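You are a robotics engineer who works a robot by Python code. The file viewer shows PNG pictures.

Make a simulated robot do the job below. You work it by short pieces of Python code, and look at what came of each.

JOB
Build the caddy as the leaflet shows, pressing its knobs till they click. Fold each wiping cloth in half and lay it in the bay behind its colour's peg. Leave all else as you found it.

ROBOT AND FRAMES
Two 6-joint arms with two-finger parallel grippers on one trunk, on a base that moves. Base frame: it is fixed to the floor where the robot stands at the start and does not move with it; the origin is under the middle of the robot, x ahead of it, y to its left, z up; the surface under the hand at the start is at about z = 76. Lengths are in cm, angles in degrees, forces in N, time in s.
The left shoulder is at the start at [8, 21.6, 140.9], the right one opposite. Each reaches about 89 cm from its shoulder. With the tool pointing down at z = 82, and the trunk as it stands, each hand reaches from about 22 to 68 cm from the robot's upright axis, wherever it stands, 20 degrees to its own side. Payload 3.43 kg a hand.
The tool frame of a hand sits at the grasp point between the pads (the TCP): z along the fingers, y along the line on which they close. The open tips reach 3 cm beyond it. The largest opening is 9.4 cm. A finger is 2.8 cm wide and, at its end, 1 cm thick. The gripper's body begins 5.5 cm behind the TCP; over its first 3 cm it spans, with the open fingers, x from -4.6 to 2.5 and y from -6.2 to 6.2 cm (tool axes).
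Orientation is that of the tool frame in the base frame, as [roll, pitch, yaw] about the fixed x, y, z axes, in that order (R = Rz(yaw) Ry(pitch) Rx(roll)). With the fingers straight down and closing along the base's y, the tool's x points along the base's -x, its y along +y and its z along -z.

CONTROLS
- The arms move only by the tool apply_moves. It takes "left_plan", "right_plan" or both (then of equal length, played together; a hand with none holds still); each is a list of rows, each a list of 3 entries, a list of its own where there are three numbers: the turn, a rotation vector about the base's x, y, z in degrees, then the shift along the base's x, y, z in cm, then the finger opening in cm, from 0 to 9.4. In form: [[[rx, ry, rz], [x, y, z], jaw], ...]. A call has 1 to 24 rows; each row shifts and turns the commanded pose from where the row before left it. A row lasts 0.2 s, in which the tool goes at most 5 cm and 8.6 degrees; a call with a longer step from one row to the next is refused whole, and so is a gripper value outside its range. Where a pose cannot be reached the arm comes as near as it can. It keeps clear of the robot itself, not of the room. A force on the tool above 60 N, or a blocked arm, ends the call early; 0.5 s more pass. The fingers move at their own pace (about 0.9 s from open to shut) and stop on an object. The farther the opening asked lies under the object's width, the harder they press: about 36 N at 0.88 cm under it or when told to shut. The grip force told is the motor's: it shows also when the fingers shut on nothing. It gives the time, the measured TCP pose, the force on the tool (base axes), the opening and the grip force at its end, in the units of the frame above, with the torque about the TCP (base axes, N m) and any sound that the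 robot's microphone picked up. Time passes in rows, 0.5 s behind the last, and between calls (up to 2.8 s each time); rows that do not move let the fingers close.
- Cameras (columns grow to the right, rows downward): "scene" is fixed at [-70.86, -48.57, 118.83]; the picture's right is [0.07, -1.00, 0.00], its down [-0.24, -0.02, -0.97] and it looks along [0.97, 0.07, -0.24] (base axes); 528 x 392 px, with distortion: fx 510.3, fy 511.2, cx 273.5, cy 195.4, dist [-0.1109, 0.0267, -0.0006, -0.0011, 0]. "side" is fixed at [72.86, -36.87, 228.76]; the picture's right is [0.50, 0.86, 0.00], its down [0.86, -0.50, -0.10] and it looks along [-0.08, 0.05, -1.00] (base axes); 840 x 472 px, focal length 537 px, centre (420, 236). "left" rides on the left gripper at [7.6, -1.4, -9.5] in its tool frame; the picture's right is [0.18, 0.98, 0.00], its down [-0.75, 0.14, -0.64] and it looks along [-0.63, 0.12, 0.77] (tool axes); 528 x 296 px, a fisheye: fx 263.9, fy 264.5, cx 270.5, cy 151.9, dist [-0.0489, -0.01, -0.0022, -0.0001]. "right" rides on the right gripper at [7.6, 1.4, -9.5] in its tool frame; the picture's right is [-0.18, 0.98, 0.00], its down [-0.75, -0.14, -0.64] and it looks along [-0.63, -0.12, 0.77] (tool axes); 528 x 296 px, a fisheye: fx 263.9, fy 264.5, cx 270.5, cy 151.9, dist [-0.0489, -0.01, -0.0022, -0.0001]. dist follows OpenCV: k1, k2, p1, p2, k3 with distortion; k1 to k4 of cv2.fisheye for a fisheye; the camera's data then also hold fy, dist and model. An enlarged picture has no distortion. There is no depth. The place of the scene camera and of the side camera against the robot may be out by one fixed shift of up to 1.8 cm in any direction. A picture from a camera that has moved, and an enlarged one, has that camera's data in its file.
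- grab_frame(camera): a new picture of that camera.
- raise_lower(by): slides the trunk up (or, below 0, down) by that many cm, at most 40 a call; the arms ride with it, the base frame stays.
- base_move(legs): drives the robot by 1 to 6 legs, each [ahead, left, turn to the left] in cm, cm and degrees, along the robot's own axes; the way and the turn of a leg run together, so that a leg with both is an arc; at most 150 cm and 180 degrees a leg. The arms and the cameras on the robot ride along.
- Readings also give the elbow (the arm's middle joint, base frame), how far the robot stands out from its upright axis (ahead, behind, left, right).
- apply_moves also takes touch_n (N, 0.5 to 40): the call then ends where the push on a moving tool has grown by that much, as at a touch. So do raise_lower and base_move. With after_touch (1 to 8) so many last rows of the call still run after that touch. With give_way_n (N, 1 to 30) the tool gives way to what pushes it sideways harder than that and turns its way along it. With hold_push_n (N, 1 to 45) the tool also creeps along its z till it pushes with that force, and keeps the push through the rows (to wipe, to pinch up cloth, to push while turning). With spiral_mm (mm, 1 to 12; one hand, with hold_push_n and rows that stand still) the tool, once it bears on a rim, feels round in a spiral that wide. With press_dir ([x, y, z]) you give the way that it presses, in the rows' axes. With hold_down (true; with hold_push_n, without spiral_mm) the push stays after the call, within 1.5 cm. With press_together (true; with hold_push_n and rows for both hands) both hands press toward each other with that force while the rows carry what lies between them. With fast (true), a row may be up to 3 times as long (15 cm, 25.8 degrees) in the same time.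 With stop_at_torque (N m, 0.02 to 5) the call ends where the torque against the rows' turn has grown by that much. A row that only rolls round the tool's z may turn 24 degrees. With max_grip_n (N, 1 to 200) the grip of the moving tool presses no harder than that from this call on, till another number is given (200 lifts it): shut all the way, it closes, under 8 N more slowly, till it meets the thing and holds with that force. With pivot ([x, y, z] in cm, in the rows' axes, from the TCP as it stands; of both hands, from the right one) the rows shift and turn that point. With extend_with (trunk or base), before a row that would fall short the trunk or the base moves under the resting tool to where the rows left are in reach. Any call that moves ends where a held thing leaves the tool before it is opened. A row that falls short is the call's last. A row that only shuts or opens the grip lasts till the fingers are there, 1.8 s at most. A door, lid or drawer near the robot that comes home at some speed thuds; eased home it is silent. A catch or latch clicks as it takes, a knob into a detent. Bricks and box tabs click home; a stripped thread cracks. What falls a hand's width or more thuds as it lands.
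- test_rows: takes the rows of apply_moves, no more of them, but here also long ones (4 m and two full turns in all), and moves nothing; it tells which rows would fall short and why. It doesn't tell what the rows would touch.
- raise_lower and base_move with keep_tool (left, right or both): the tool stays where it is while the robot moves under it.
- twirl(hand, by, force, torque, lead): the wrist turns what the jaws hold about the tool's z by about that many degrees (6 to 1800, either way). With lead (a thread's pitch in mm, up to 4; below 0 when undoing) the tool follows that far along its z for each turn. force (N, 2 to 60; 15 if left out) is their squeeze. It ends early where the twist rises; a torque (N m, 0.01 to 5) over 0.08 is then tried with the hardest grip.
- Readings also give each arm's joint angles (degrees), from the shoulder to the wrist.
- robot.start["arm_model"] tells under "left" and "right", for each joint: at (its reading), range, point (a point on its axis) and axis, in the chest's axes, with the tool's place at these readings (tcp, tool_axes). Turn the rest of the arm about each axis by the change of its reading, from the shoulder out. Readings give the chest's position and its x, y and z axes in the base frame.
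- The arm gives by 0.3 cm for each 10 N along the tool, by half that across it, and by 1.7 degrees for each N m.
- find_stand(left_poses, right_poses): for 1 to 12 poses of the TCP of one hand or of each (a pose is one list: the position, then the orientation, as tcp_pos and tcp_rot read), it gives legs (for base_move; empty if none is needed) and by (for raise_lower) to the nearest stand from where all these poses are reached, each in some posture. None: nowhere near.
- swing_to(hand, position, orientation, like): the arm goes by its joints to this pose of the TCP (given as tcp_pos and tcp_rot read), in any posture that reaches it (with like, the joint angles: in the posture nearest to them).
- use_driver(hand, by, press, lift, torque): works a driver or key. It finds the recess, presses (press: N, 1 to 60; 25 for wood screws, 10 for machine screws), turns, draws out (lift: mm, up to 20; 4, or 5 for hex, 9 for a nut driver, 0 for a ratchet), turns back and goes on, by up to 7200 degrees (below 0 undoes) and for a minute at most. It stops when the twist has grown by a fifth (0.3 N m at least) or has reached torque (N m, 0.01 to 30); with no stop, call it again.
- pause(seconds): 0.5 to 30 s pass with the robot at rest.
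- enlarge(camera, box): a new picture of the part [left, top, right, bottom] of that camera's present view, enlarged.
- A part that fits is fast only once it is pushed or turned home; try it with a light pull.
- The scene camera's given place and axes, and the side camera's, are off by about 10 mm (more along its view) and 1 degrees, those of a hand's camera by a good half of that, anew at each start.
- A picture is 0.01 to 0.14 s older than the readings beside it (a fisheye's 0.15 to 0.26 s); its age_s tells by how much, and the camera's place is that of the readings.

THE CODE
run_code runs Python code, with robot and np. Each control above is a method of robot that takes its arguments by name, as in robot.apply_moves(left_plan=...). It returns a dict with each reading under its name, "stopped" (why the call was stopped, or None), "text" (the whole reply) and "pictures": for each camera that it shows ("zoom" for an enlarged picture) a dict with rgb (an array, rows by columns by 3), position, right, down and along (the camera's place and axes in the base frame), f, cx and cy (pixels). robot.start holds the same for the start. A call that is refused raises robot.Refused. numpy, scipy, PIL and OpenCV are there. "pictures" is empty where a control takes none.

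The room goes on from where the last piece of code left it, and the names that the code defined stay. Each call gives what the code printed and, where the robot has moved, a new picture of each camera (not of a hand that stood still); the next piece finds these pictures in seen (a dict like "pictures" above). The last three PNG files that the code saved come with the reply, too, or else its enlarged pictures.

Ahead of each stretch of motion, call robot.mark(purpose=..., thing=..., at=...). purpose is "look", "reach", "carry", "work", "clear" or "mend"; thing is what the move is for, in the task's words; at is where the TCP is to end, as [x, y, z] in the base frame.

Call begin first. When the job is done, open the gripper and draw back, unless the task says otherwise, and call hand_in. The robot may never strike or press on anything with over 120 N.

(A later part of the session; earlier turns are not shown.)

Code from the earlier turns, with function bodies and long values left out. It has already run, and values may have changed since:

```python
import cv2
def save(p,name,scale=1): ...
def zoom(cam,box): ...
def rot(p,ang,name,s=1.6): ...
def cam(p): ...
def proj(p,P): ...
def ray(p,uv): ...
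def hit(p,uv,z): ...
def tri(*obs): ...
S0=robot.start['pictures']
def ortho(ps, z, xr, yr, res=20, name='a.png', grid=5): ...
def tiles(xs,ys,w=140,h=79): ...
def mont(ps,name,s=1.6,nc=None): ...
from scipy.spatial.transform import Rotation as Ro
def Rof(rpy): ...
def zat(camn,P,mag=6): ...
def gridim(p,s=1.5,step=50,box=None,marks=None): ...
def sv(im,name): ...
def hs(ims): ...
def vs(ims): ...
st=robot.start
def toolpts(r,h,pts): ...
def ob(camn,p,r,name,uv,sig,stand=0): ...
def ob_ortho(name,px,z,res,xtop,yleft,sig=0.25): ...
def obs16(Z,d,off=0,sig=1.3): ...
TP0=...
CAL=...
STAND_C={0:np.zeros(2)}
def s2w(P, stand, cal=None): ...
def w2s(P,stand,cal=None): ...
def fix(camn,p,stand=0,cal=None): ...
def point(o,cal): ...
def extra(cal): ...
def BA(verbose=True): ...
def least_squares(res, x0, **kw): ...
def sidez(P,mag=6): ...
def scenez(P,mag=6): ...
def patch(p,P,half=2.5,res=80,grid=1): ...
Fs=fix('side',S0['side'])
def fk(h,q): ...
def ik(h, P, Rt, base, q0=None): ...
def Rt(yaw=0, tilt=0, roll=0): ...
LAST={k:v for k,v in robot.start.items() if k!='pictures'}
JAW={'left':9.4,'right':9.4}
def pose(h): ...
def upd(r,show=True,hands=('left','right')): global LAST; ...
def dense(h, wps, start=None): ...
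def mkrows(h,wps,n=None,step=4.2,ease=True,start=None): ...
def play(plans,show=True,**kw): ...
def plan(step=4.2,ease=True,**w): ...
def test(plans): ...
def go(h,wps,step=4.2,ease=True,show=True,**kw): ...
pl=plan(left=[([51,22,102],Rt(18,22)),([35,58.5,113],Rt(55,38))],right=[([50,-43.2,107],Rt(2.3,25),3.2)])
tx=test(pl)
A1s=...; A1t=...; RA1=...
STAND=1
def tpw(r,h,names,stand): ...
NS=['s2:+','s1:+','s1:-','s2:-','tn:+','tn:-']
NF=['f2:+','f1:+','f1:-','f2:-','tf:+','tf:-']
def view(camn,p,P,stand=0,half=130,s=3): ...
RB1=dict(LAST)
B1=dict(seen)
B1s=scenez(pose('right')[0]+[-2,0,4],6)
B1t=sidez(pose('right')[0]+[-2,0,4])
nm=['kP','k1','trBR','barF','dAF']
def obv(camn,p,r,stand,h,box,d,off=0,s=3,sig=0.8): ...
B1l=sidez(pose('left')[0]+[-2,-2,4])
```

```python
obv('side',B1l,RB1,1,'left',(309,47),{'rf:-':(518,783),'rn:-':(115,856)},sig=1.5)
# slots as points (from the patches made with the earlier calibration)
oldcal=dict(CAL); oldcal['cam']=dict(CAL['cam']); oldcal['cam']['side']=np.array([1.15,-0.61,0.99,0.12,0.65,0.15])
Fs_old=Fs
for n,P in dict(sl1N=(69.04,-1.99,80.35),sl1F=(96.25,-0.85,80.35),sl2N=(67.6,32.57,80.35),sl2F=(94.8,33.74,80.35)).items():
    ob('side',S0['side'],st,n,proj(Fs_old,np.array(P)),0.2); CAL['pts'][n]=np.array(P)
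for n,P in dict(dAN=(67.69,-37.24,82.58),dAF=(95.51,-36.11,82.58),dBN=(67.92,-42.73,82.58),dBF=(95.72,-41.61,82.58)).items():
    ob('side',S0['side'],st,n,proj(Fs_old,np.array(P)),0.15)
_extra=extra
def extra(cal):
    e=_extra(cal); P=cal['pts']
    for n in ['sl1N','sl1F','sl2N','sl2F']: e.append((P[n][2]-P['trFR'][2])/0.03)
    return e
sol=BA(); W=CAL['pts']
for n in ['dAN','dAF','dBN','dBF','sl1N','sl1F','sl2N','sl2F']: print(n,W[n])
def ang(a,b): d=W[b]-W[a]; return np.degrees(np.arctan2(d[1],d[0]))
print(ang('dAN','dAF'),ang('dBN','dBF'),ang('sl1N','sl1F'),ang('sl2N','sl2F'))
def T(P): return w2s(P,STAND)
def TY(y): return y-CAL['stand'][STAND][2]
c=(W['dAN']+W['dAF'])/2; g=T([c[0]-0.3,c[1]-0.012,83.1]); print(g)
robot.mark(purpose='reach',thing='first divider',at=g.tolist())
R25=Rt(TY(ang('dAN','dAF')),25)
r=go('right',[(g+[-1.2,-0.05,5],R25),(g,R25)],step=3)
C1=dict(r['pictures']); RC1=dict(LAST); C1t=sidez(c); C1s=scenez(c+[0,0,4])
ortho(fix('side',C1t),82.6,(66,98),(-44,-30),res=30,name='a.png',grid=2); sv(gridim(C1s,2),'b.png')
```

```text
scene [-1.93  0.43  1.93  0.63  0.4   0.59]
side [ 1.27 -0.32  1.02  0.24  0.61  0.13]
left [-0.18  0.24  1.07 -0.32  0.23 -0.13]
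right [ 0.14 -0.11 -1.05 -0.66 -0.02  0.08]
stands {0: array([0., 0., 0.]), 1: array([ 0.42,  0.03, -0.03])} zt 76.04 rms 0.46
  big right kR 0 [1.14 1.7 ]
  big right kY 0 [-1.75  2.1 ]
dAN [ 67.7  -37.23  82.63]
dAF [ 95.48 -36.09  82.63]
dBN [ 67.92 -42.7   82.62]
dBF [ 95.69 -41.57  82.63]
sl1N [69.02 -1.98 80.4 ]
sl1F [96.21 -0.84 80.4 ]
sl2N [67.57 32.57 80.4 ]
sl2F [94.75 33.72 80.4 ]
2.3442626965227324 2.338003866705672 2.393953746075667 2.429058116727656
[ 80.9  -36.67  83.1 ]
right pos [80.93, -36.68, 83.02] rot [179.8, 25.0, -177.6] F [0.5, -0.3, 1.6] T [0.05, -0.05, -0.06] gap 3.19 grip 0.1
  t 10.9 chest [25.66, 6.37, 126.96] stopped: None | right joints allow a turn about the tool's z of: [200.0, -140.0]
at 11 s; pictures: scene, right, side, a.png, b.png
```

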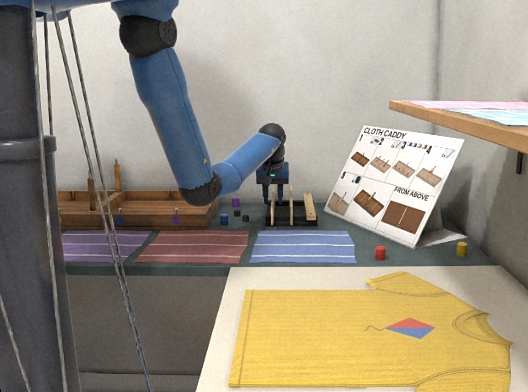

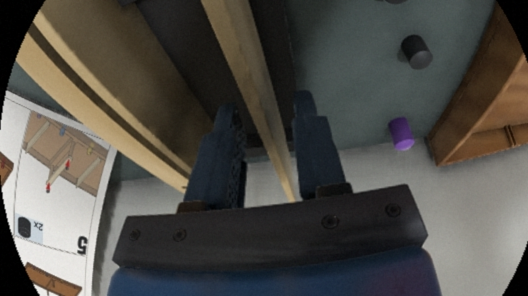

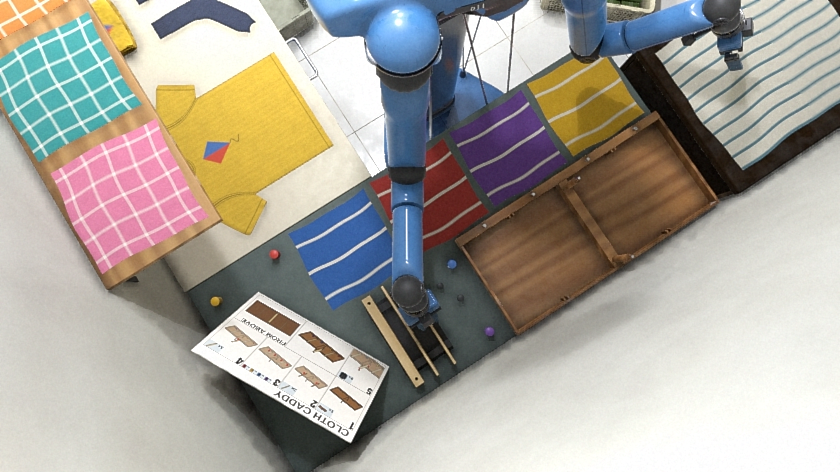

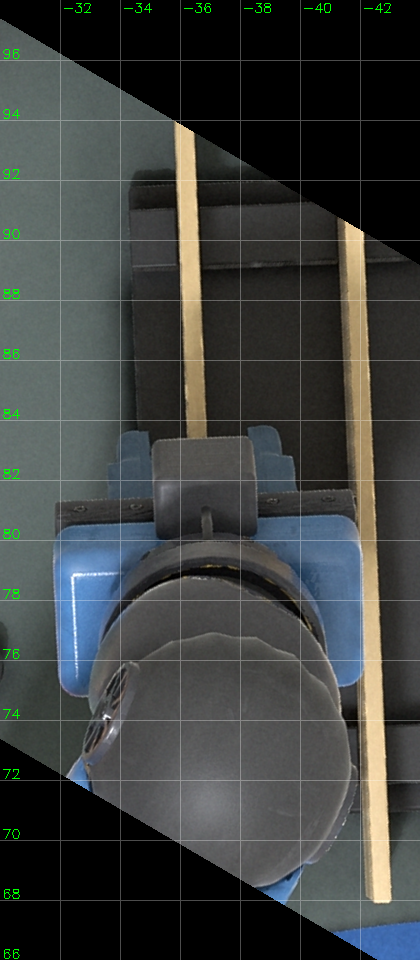

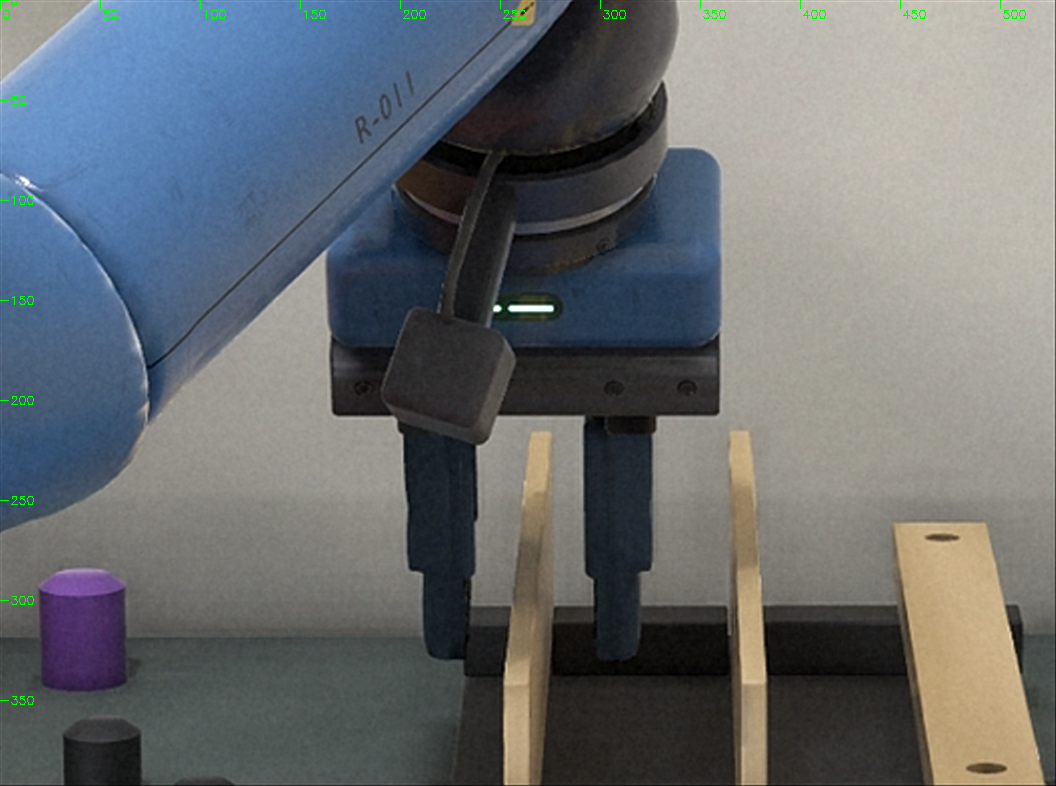

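```python
def jaw(h,v,n=1,**kw): return play({h:[[[0,0,0],[0,0,0],v]]*n},**kw)
r=jaw('right',0)
GA=pose('right'); 
cs=(W['sl1N']+W['sl1F'])/2; dlt=T([cs[0],cs[1],0])-T([c[0],c[1],0]); p0=GA[0]; Rs1=Ro.from_euler('z',ang('sl1N','sl1F')-ang('dAN','dAF'),degrees=True).as_matrix()@Rt(TY(ang('dAN','dAF')),25)
tgt=p0+dlt; print('seat',tgt)
robot.mark(purpose='carry',thing='first divider',at=tgt.tolist())
r=go('right',[(p0+[0,0,3.2],None),(p0+[0.2,5,6.8],None),(tgt+[0,-5,6.8],Rs1),(tgt+[0,0,4.2],Rs1)])
def slotlook(a,b,zs=(80.4,),name='a.png'):
    ims=[]
    for n in (a,b):
        p=sidez(W[n]+[0,0,2]); q=fix('side',p); u=proj(q,W[n]+[0,0,2]).round().astype(int)
        ims.append(ortho(q,80.4,(W[n][0]-3.5,W[n][0]+3.5),(W[n][1]-2.5,W[n][1]+6),res=90,name=None,grid=1))
    sv(hs(ims),name)
slotlook('sl1N','sl1F'); D1s=scenez(cs+[0,0,3]); sv(gridim(D1s,2.5),'b.png'); RD1=dict(LAST); D1t=sidez(pose('right')[0]+[-2,0,4])
sv(view('side',D1t,tpw(RD1,'right',NF,1)),'c.png')
```

```text
right pos [80.94, -36.68, 82.99] rot [179.9, 25.0, -177.6] F [0.6, -0.3, 1.8] T [0.16, 0.06, -0.04] gap 0.92 grip 36.0
  t 11.7 chest [25.66, 6.37, 126.96] stopped: None | right joints allow a turn about the tool's z of: [200.0, -140.0]
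seat [81.95 -1.44 82.99]
right pos [81.9, -1.42, 87.21] rot [-179.9, 24.9, -177.6] F [0.9, 0.0, -0.7] T [-0.01, -0.09, 0.04] gap 0.92 grip 35.6
  t 14.5 chest [25.66, 6.38, 126.96] stopped: None | right joints allow a turn about the tool's z of: [150.0, -180.0]
side box (np.int64(325), np.int64(163), np.int64(585), np.int64(423)) pred [[537.3, 218.6], [502.7, 241.5], [416.8, 297.4], [381.9, 319.9], [455.1, 334.0], [436.7, 346.0]]
at 14 s; pictures: scene, right, side, a.png, b.png, c.png
```

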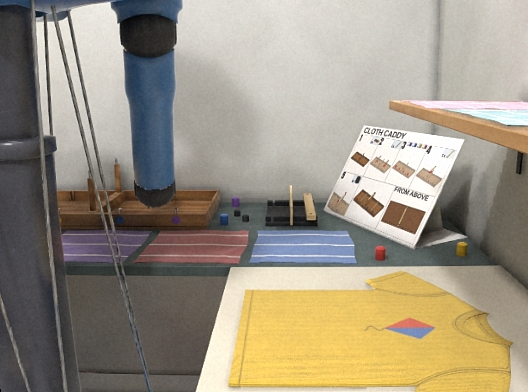

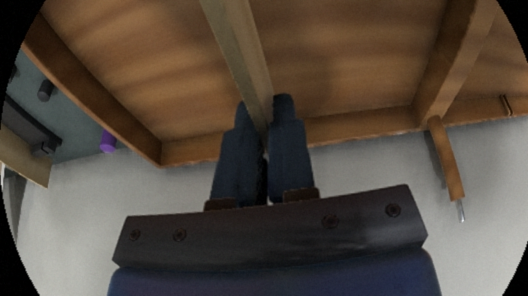

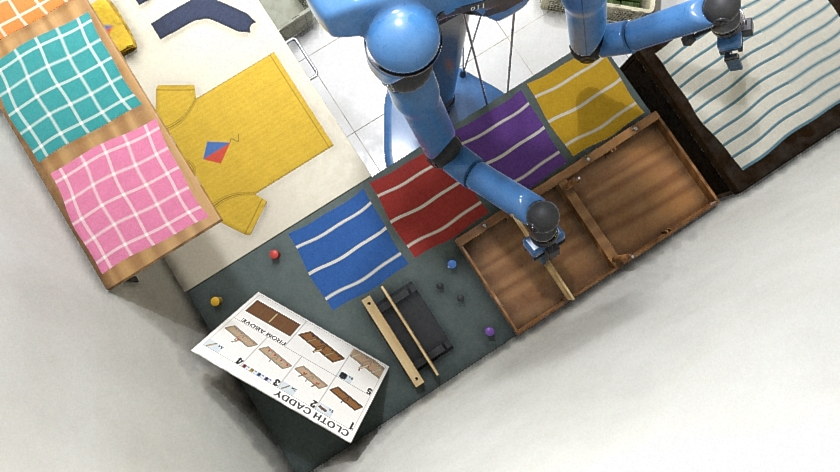

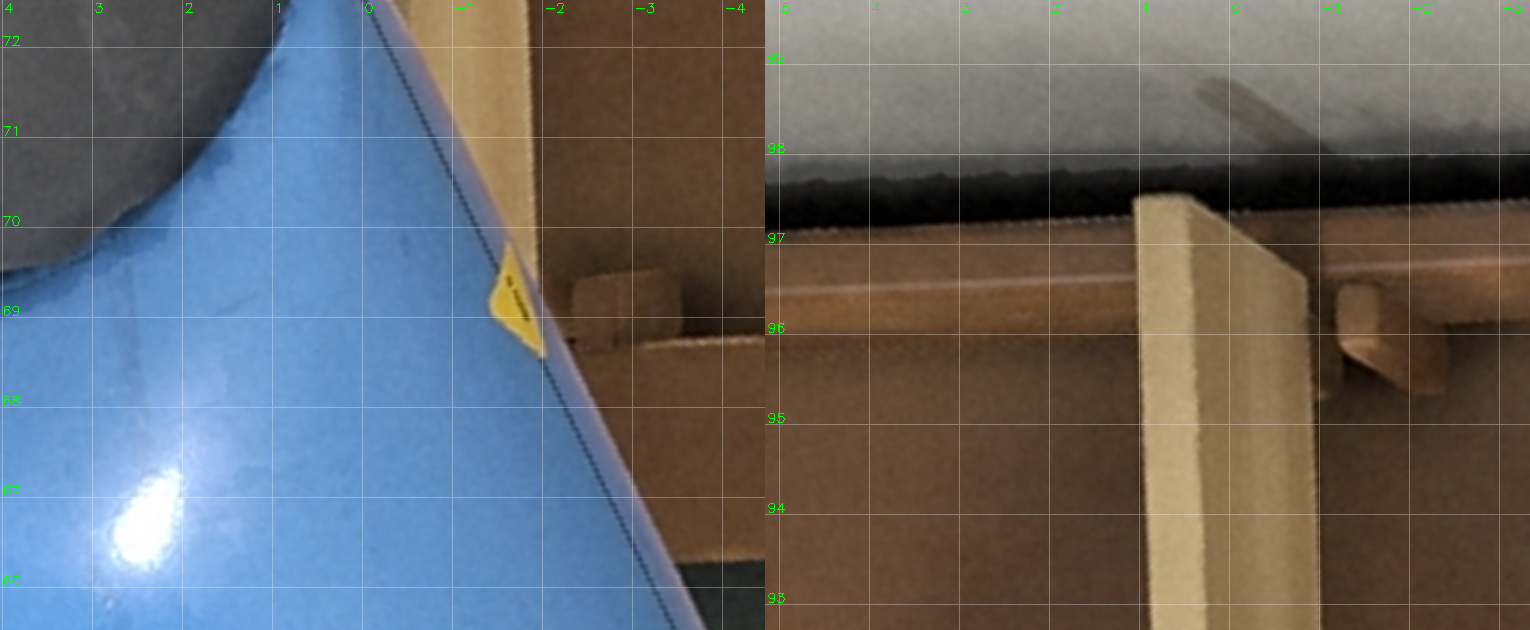

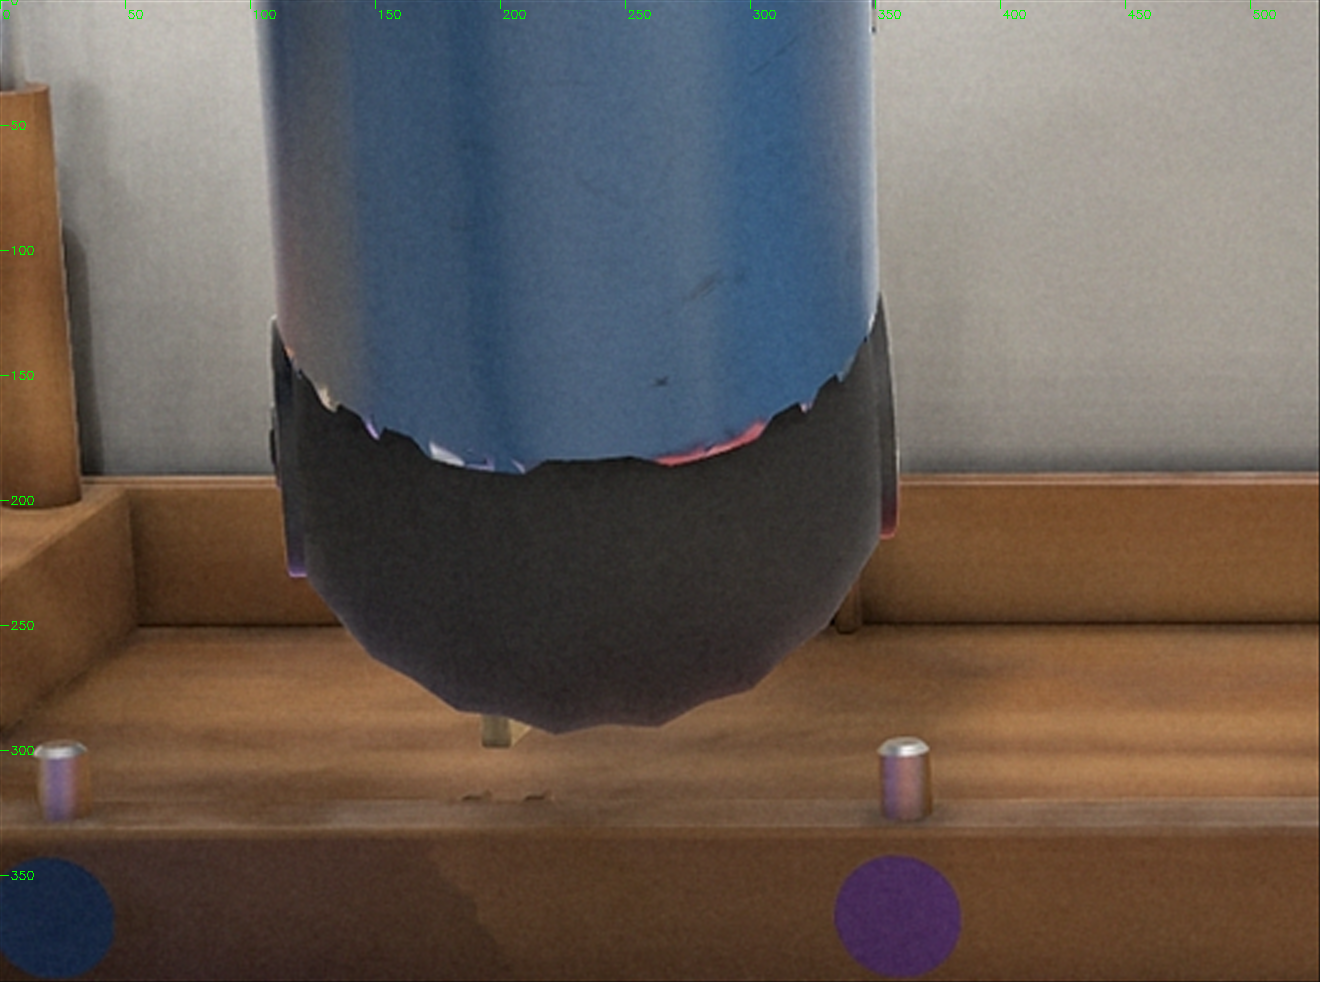

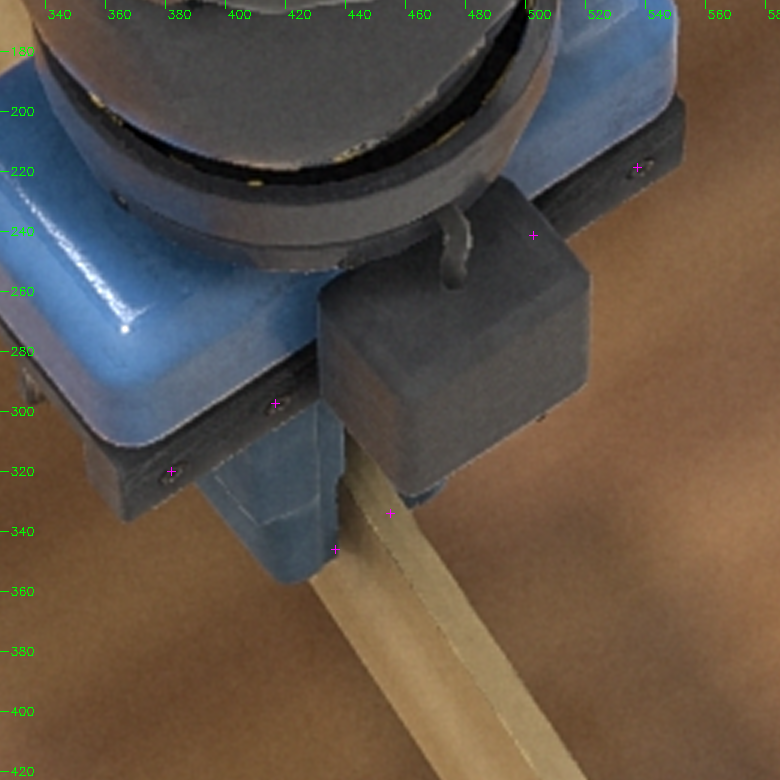

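```python
def rel(h,ds,j=None,**kw):
    j=JAW[h] if j is None else j
    return play({h:[[[0,0,0],list(map(float,d)),j] for d in ds]},**kw)
robot.mark(purpose='carry',thing='first divider',at=[81.93,-1.48,82.8])
r=rel('right',[[0.03,-0.06,-0.5]]+[[0,0,-0.5]]*9,touch_n=7)
slotlook('sl1N','sl1F'); D1s=scenez(cs+[0,0,3]); sv(gridim(D1s,2.5),'b.png')
```

```text
right pos [81.93, -1.44, 82.78] rot [-179.9, 24.9, -177.6] F [2.1, -0.2, 1.8] T [0.07, 0.21, -0.04] gap 0.92 grip 35.8
  t 17.2 chest [25.63, 6.38, 126.95] stopped: stopped in row 10 (right hand): the force on the tool changed by as much as was asked; the commanded pose now lies on the row's line, as far along as the tool got | right joints allow a turn about the tool's z of: [150.0, -180.0] / stopped in row 10 (right hand): the force on the tool changed by as much as was asked; the commanded pose now lies on the row's line, as far along as the tool got
at 17 s; pictures: scene, right, side, a.png, b.png
```

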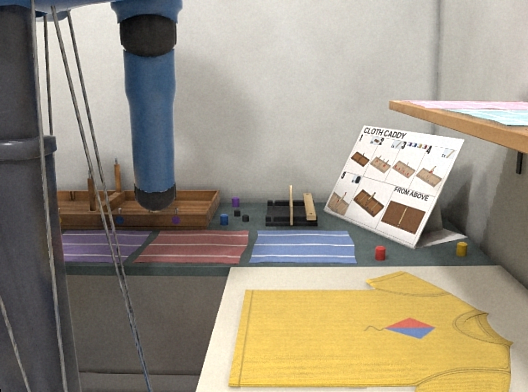

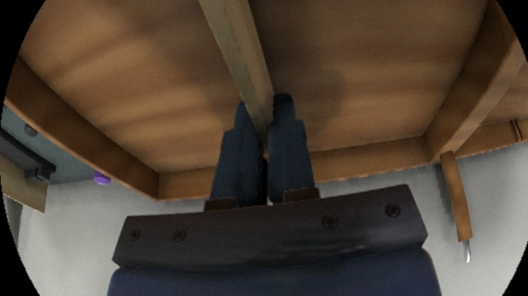

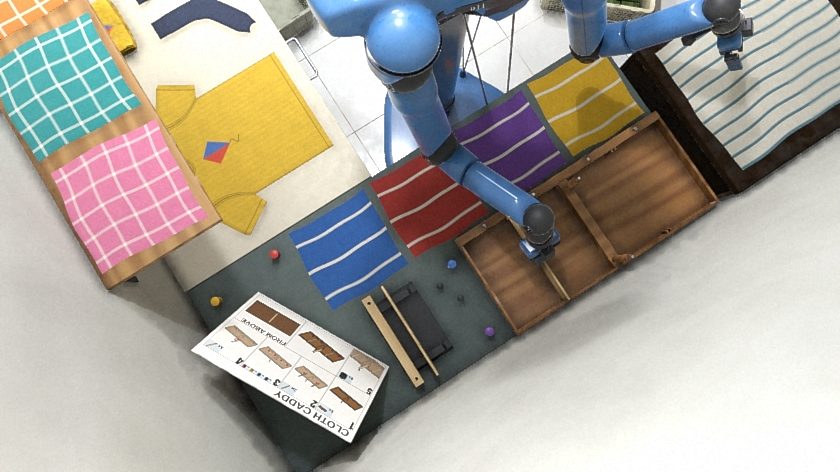

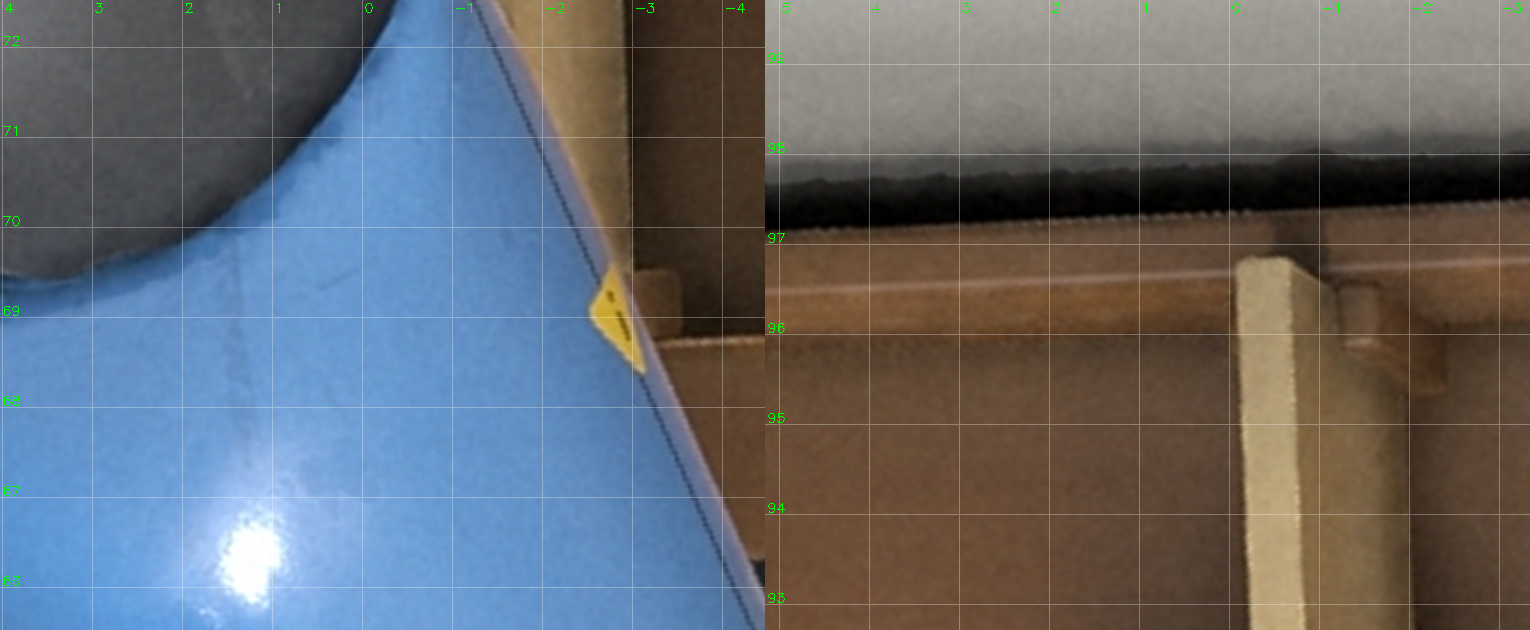

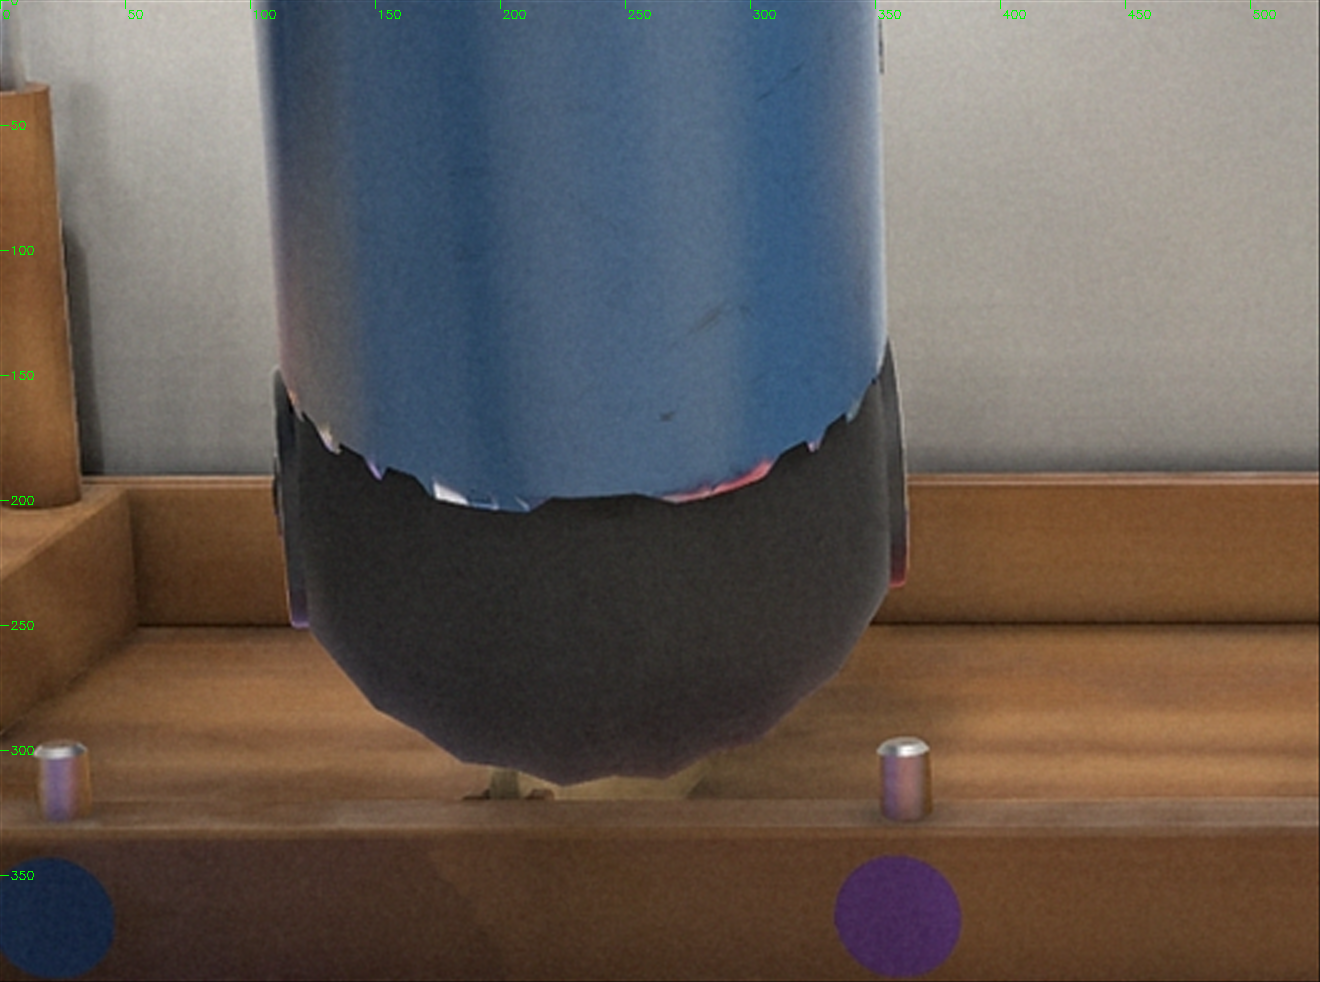

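```python
robot.mark(purpose='clear',thing='first divider',at=[81,-1.5,88])
r=jaw('right',3.2,show=False)
p=pose('right')[0]
c=(W['dBN']+W['dBF'])/2; g=T([c[0]-0.3,c[1]-0.012,83.05]); R25=Rt(TY(ang('dBN','dBF')),25)
robot.mark(purpose='reach',thing='second divider',at=g.tolist())
r=go('right',[(p+[-0.5,0,3.6],None),(p+[-1,-5,6],None),(g+[-0.6,5,6],R25),(g+[-0.3,0,3.6],R25),(g,R25)])
C1t=sidez(c); C1s=scenez(c+[0,0,4]); sv(gridim(C1s,2),'b.png'); slotlook('sl1N','sl1F')
cs=(W['sl2N']+W['sl2F'])/2; dlt=T([cs[0],cs[1],0])-T([c[0],c[1],0]); p0=pose('right')[0]; Rs2=Rt(TY(ang('sl2N','sl2F')),25); tgt=p0+dlt
wp=[(p0+[0,0,3.2],None),(p0+[0,5,7],None),([80.5,-10,94],None),([80.5,8,100],None),([80,22,100],Rs2),(tgt+[-0.1,-1.5,9],Rs2),(tgt+[0,0,4.2],Rs2)]
for w in wp:
    q,e,pts=ik('right',w[0],Rs2,(25.65,6.37,0.3,126.95)); print(np.round(w[0],1),round(e,2),q.round(0))
```

```text
right pos [81.11, -42.16, 83.07] rot [-179.9, 24.9, -177.6] F [-0.4, -0.1, 1.0] T [0.15, -0.12, -0.02] gap 3.21 grip 0.0
  t 21.0 chest [25.66, 6.36, 126.96] stopped: None | right joints allow a turn about the tool's z of: [200.0, -130.0]
[ 81.1 -42.2  86.3] 0.0 [ 36.  22.   0.  93.  15. -95. -34.]
[ 81.1 -37.2  90.1] 0.0 [  30.   20.    0.  103.   13. -101.  -27.]
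[ 80.5 -10.   94. ] 0.0 [  -7.   15.    0.  119.   -2. -109.    4.]
[ 80.5   8.  100. ] 0.45 [ -31.   29.    0.  110.  -13. -115.   20.]
[ 80  22 100] 0.0 [ -44.   39.    0.   90.  -17. -110.   33.]
[80.3 31.6 92.1] 0.0 [-50.  46.   0.  62. -18. -91.  45.]
[80.4 33.1 87.3] 0.0 [-51.  47.   0.  50. -19. -81.  49.]
at 21 s; pictures: scene, right, side, b.png, a.png
```

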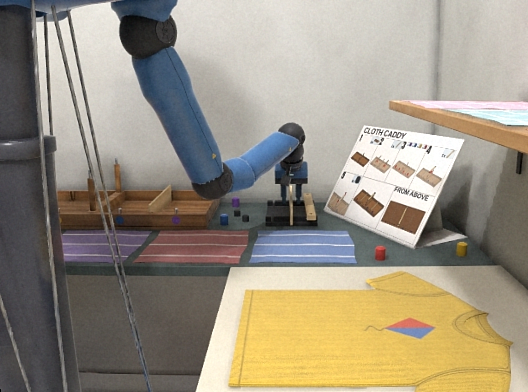

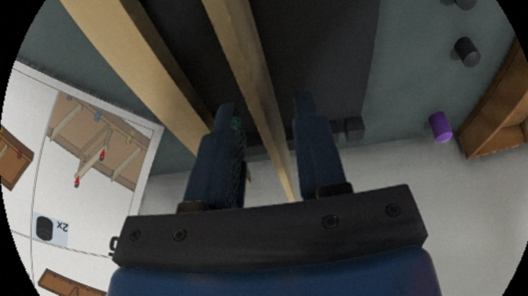

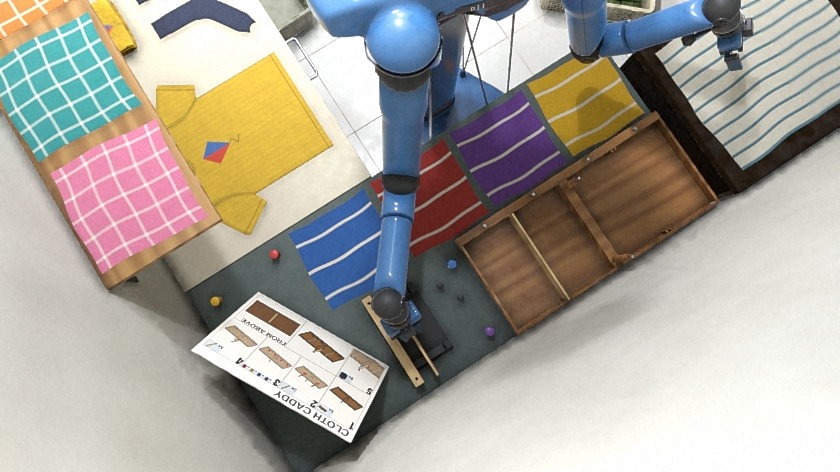

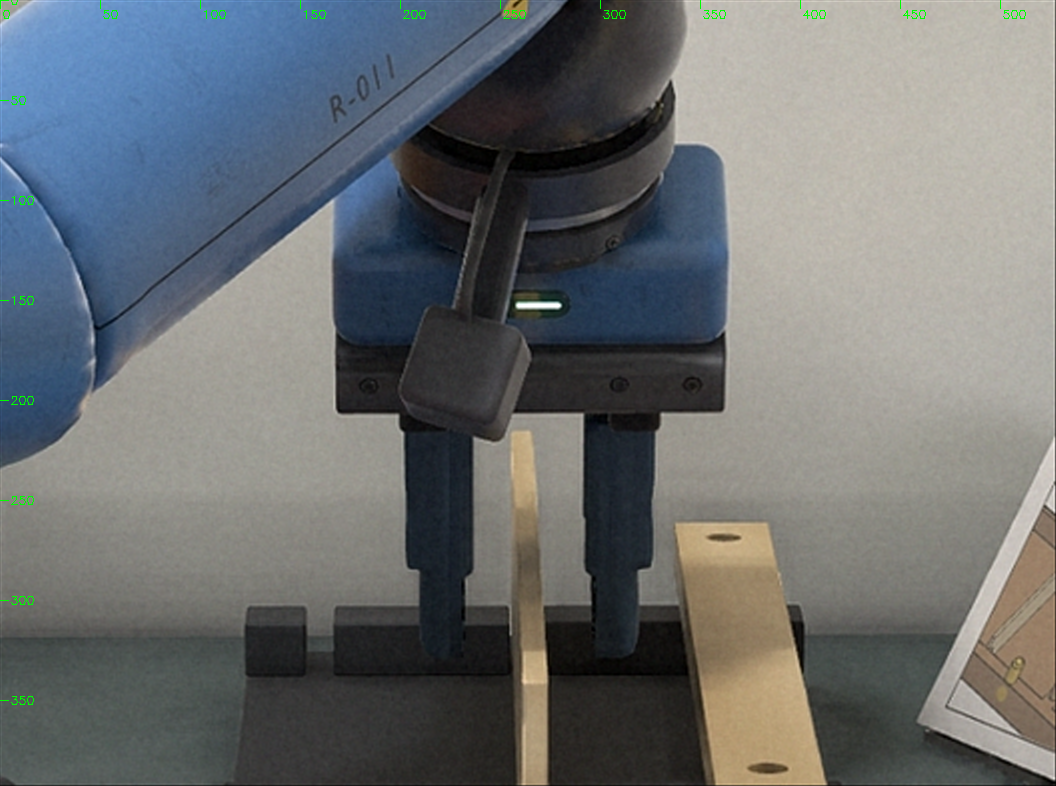

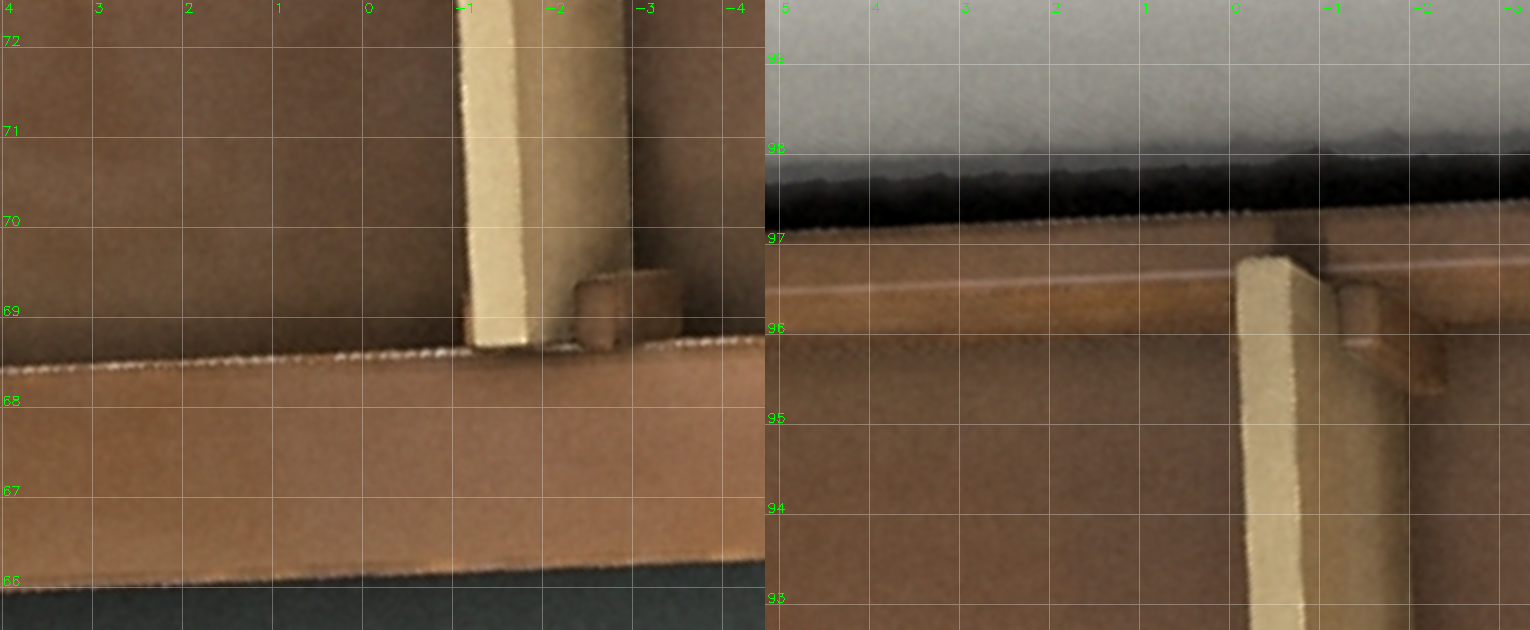

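```python
r=jaw('right',0)
p0=pose('right')[0]; tgt=p0+dlt
wp=[(p0+[0,0,3.2],None),(p0+[0,5,7],None),([80.8,-10,93],None),([80.9,10,99.5],None),([80.3,21,99.8],Rs2),(tgt+[-0.1,-1.5,9],Rs2),(tgt+[0,0,4.2],Rs2)]
pl=plan(right=wp); print(len(pl['right']),test(pl))
robot.mark(purpose='carry',thing='second divider',at=tgt.tolist())
r=play(pl); print(tgt)
slotlook('sl2N','sl2F'); RD2=dict(LAST); D2t=sidez(pose('right')[0]+[-2,0,4])
sv(view('side',D2t,tpw(RD2,'right',NF,1)),'c.png')
```

```text
right pos [81.12, -42.17, 83.13] rot [-179.9, 24.9, -177.6] F [-0.3, -0.4, 0.6] T [0.02, -0.09, -0.04] gap 0.92 grip 36.5
  t 21.7 chest [25.66, 6.36, 126.96] stopped: None | right joints allow a turn about the tool's z of: [200.0, -130.0]
22 every row is in reach
right pos [80.34, 33.12, 87.33] rot [-179.9, 24.9, -177.6] F [0.9, 0.0, -0.7] T [-0.01, -0.05, -0.13] gap 0.92 grip 35.7
  t 26.7 chest [25.65, 6.39, 126.96] stopped: None | right joints allow a turn about the tool's z of: [120.0, -220.0]
[80.43 33.11 83.13]
side box (np.int64(326), np.int64(162), np.int64(586), np.int64(422)) pred [[549.2, 210.3], [515.6, 232.6], [432.4, 286.8], [398.6, 308.4], [428.8, 349.9], [411.0, 361.5]]
at 27 s; pictures: scene, right, side, a.png, c.png
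```

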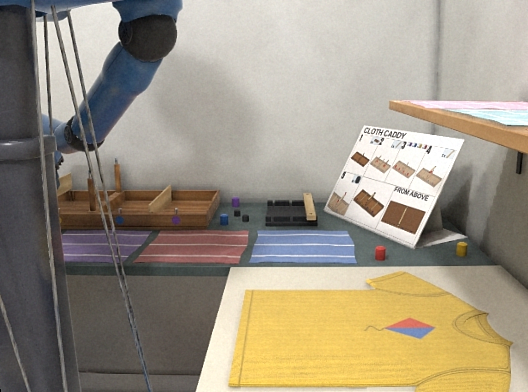

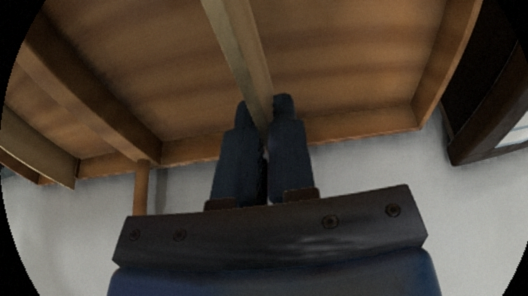

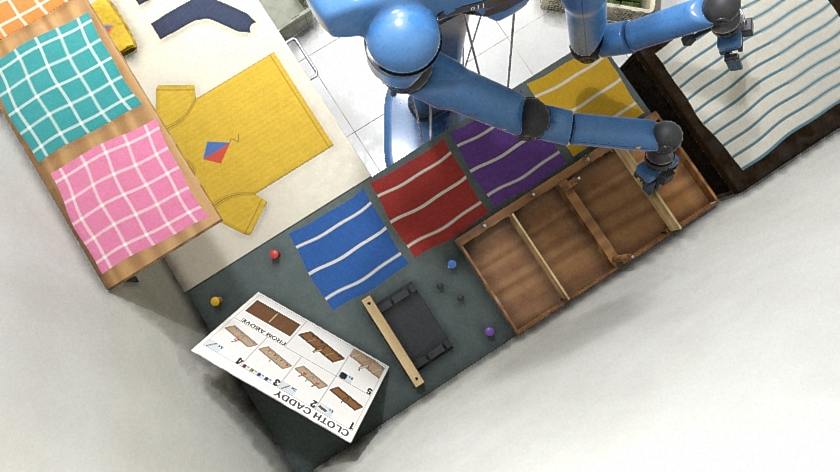

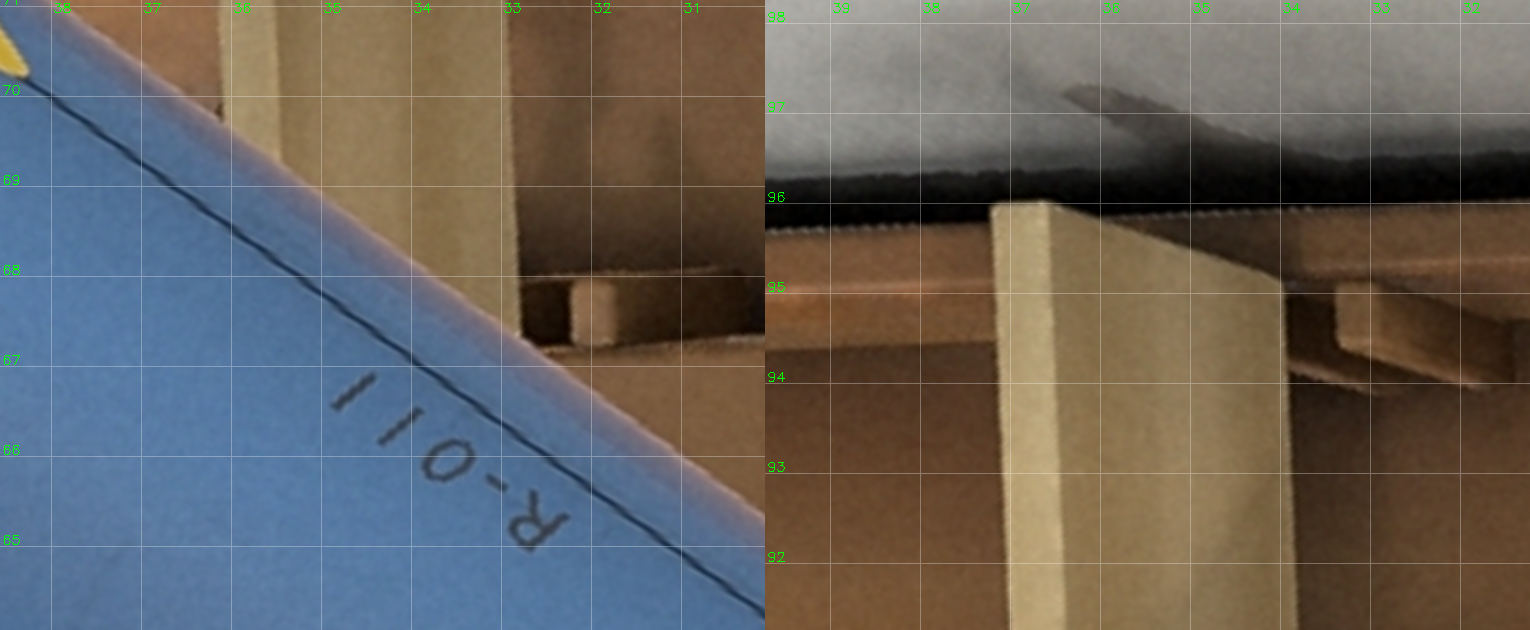

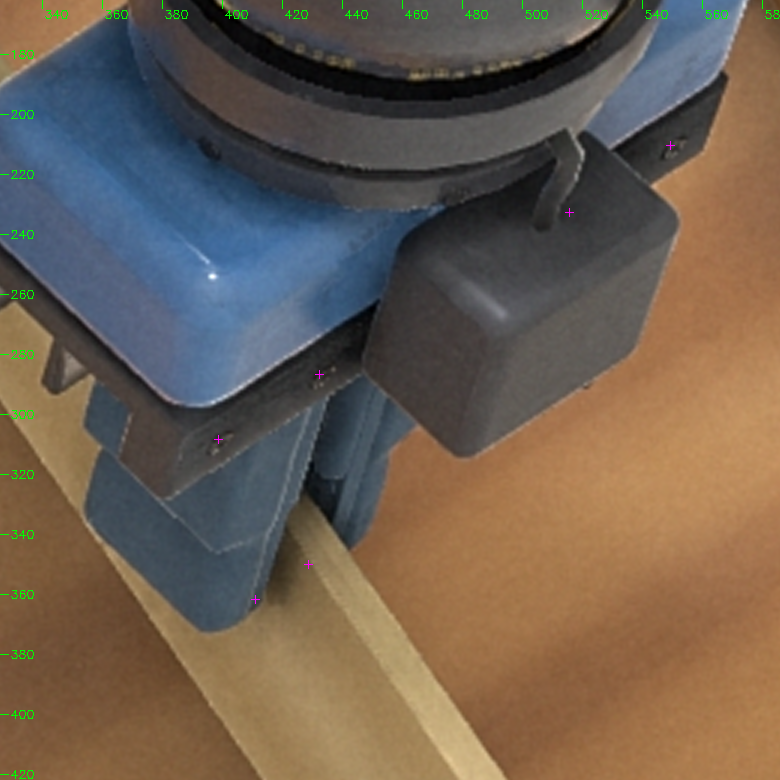

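```python
r=rel('right',[[0.03,-0.09,-0.5]]+[[0,0,-0.5]]*9,touch_n=7)
slotlook('sl2N','sl2F')
```

```text
right pos [80.46, 33.13, 82.92] rot [-180.0, 25.0, -177.6] F [0.9, 1.4, 0.4] T [-0.06, 0.08, -0.1] gap 0.92 grip 36.2
  t 29.5 chest [25.63, 6.39, 126.95] stopped: stopped in row 10 (right hand): the force on the tool changed by as much as was asked; the commanded pose now lies on the row's line, as far along as the tool got | right joints allow a turn about the tool's z of: [120.0, -220.0] / stopped in row 10 (right hand): the force on the tool changed by as much as was asked; the commanded pose now lies on the row's line, as far along as the tool got
at 30 s; pictures: scene, right, side, a.png
```

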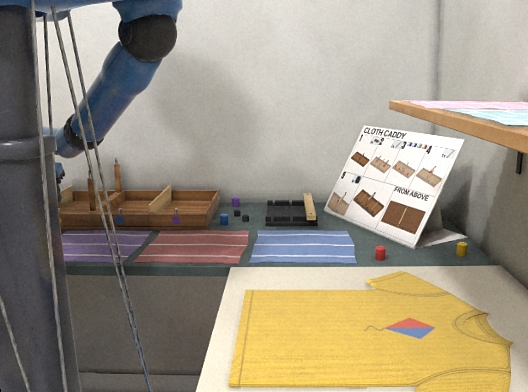

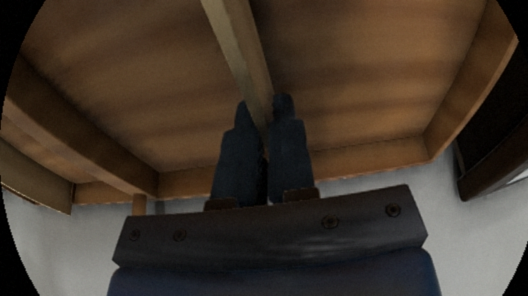

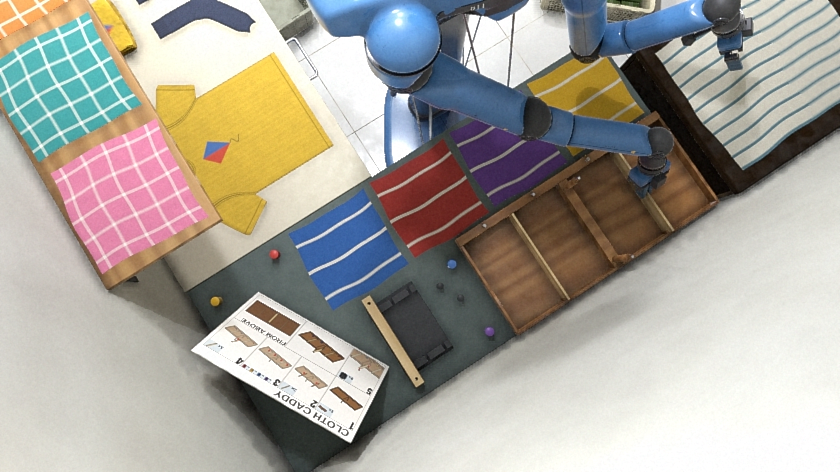

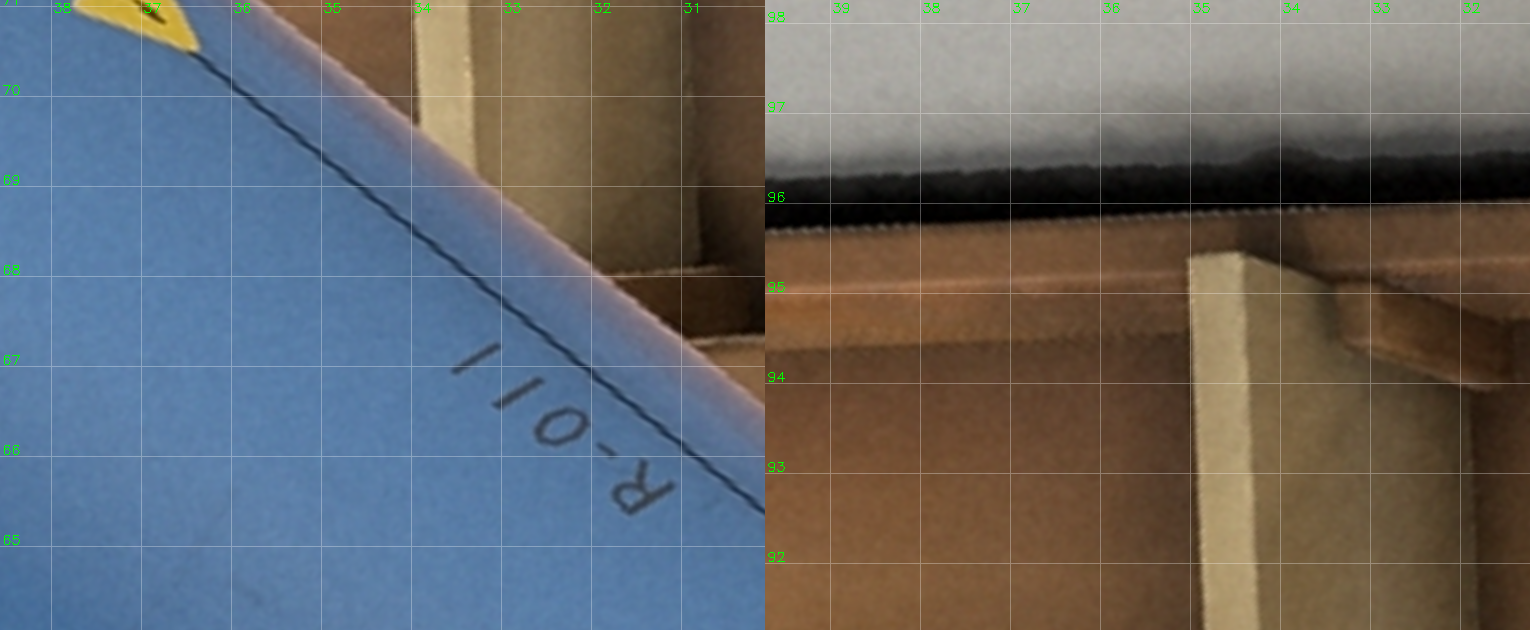

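```python
obv('side',D1t,RD1,1,'right',(325,163),{'f2:+':(642,169),'f1:-':(278,405),'f2:-':(173,473)})
obv('side',D2t,RD2,1,'right',(326,162),{'f2:+':(674,148),'f1:-':(323,378),'f2:-':(221,442)})
sol=BA(); W=CAL['pts']
def circ(q,P,rad,half=2.2,res=90):
    im=ortho(q,P[2],(P[0]-half,P[0]+half),(P[1]-half,P[1]+half),res=res,name=None,grid=0)
    im=np.clip(im.astype(float)*(150/max(np.percentile(im,80),30))**0.7,0,255).astype(np.uint8)
    c=half*res
    for a in range(0,360,20): cv2.circle(im,(int(round(c+rad*res*np.cos(np.radians(a)))),int(round(c+rad*res*np.sin(np.radians(a))))),1,(0,255,0),-1)
    cv2.drawMarker(im,(int(c),int(c)),(0,255,0),cv2.MARKER_CROSS,10,1); return im
row1=[circ(fix('side',sidez(W[n])),W[n]-[0,0,0.4],1.2) for n in ['kP','kB','kY','kR']]
row2=[circ(fix('side',sidez(W[n])),W[n]-[0,0,0.3],1.0) for n in ['k1','k2']]+[circ(fix('side',sidez(W[n])),W[n]-[0,0,0.1],0.5) for n in ['pinP','pinB']]
sv(vs([hs(row1),hs(row2)]),'a.png')
for n in ['kP','kB','kY','kR','k1','k2','pinP','pinB','pinY','pinR']: print(n,W[n])
```

```text
scene [-1.89  0.39  1.93  0.61  0.38  0.59]
side [ 1.39 -0.04  1.05  0.37  0.56  0.13]
left [-0.18  0.23  1.05 -0.28  0.26 -0.14]
right [ 0.14 -0.12 -1.07 -0.62  0.    0.07]
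stands {0: array([0., 0., 0.]), 1: array([ 0.4 ,  0.07, -0.06])} zt 76.06 rms 0.45
  big right kY 0 [-1.82  2.08]
kP [ 93.38 -23.51  79.09]
kB [ 72.24 -23.03  79.09]
kY [ 48.16 -84.31  79.09]
kR [ 44.86 -64.22  79.09]
k1 [ 81.53 -25.64  78.  ]
k2 [ 75.82 -28.88  78.  ]
pinP [ 67.66 -10.16  81.81]
pinB [67.    6.01 81.81]
pinY [66.26 24.35 81.81]
pinR [65.54 40.52 81.81]
at 30 s; pictures: a.png
```

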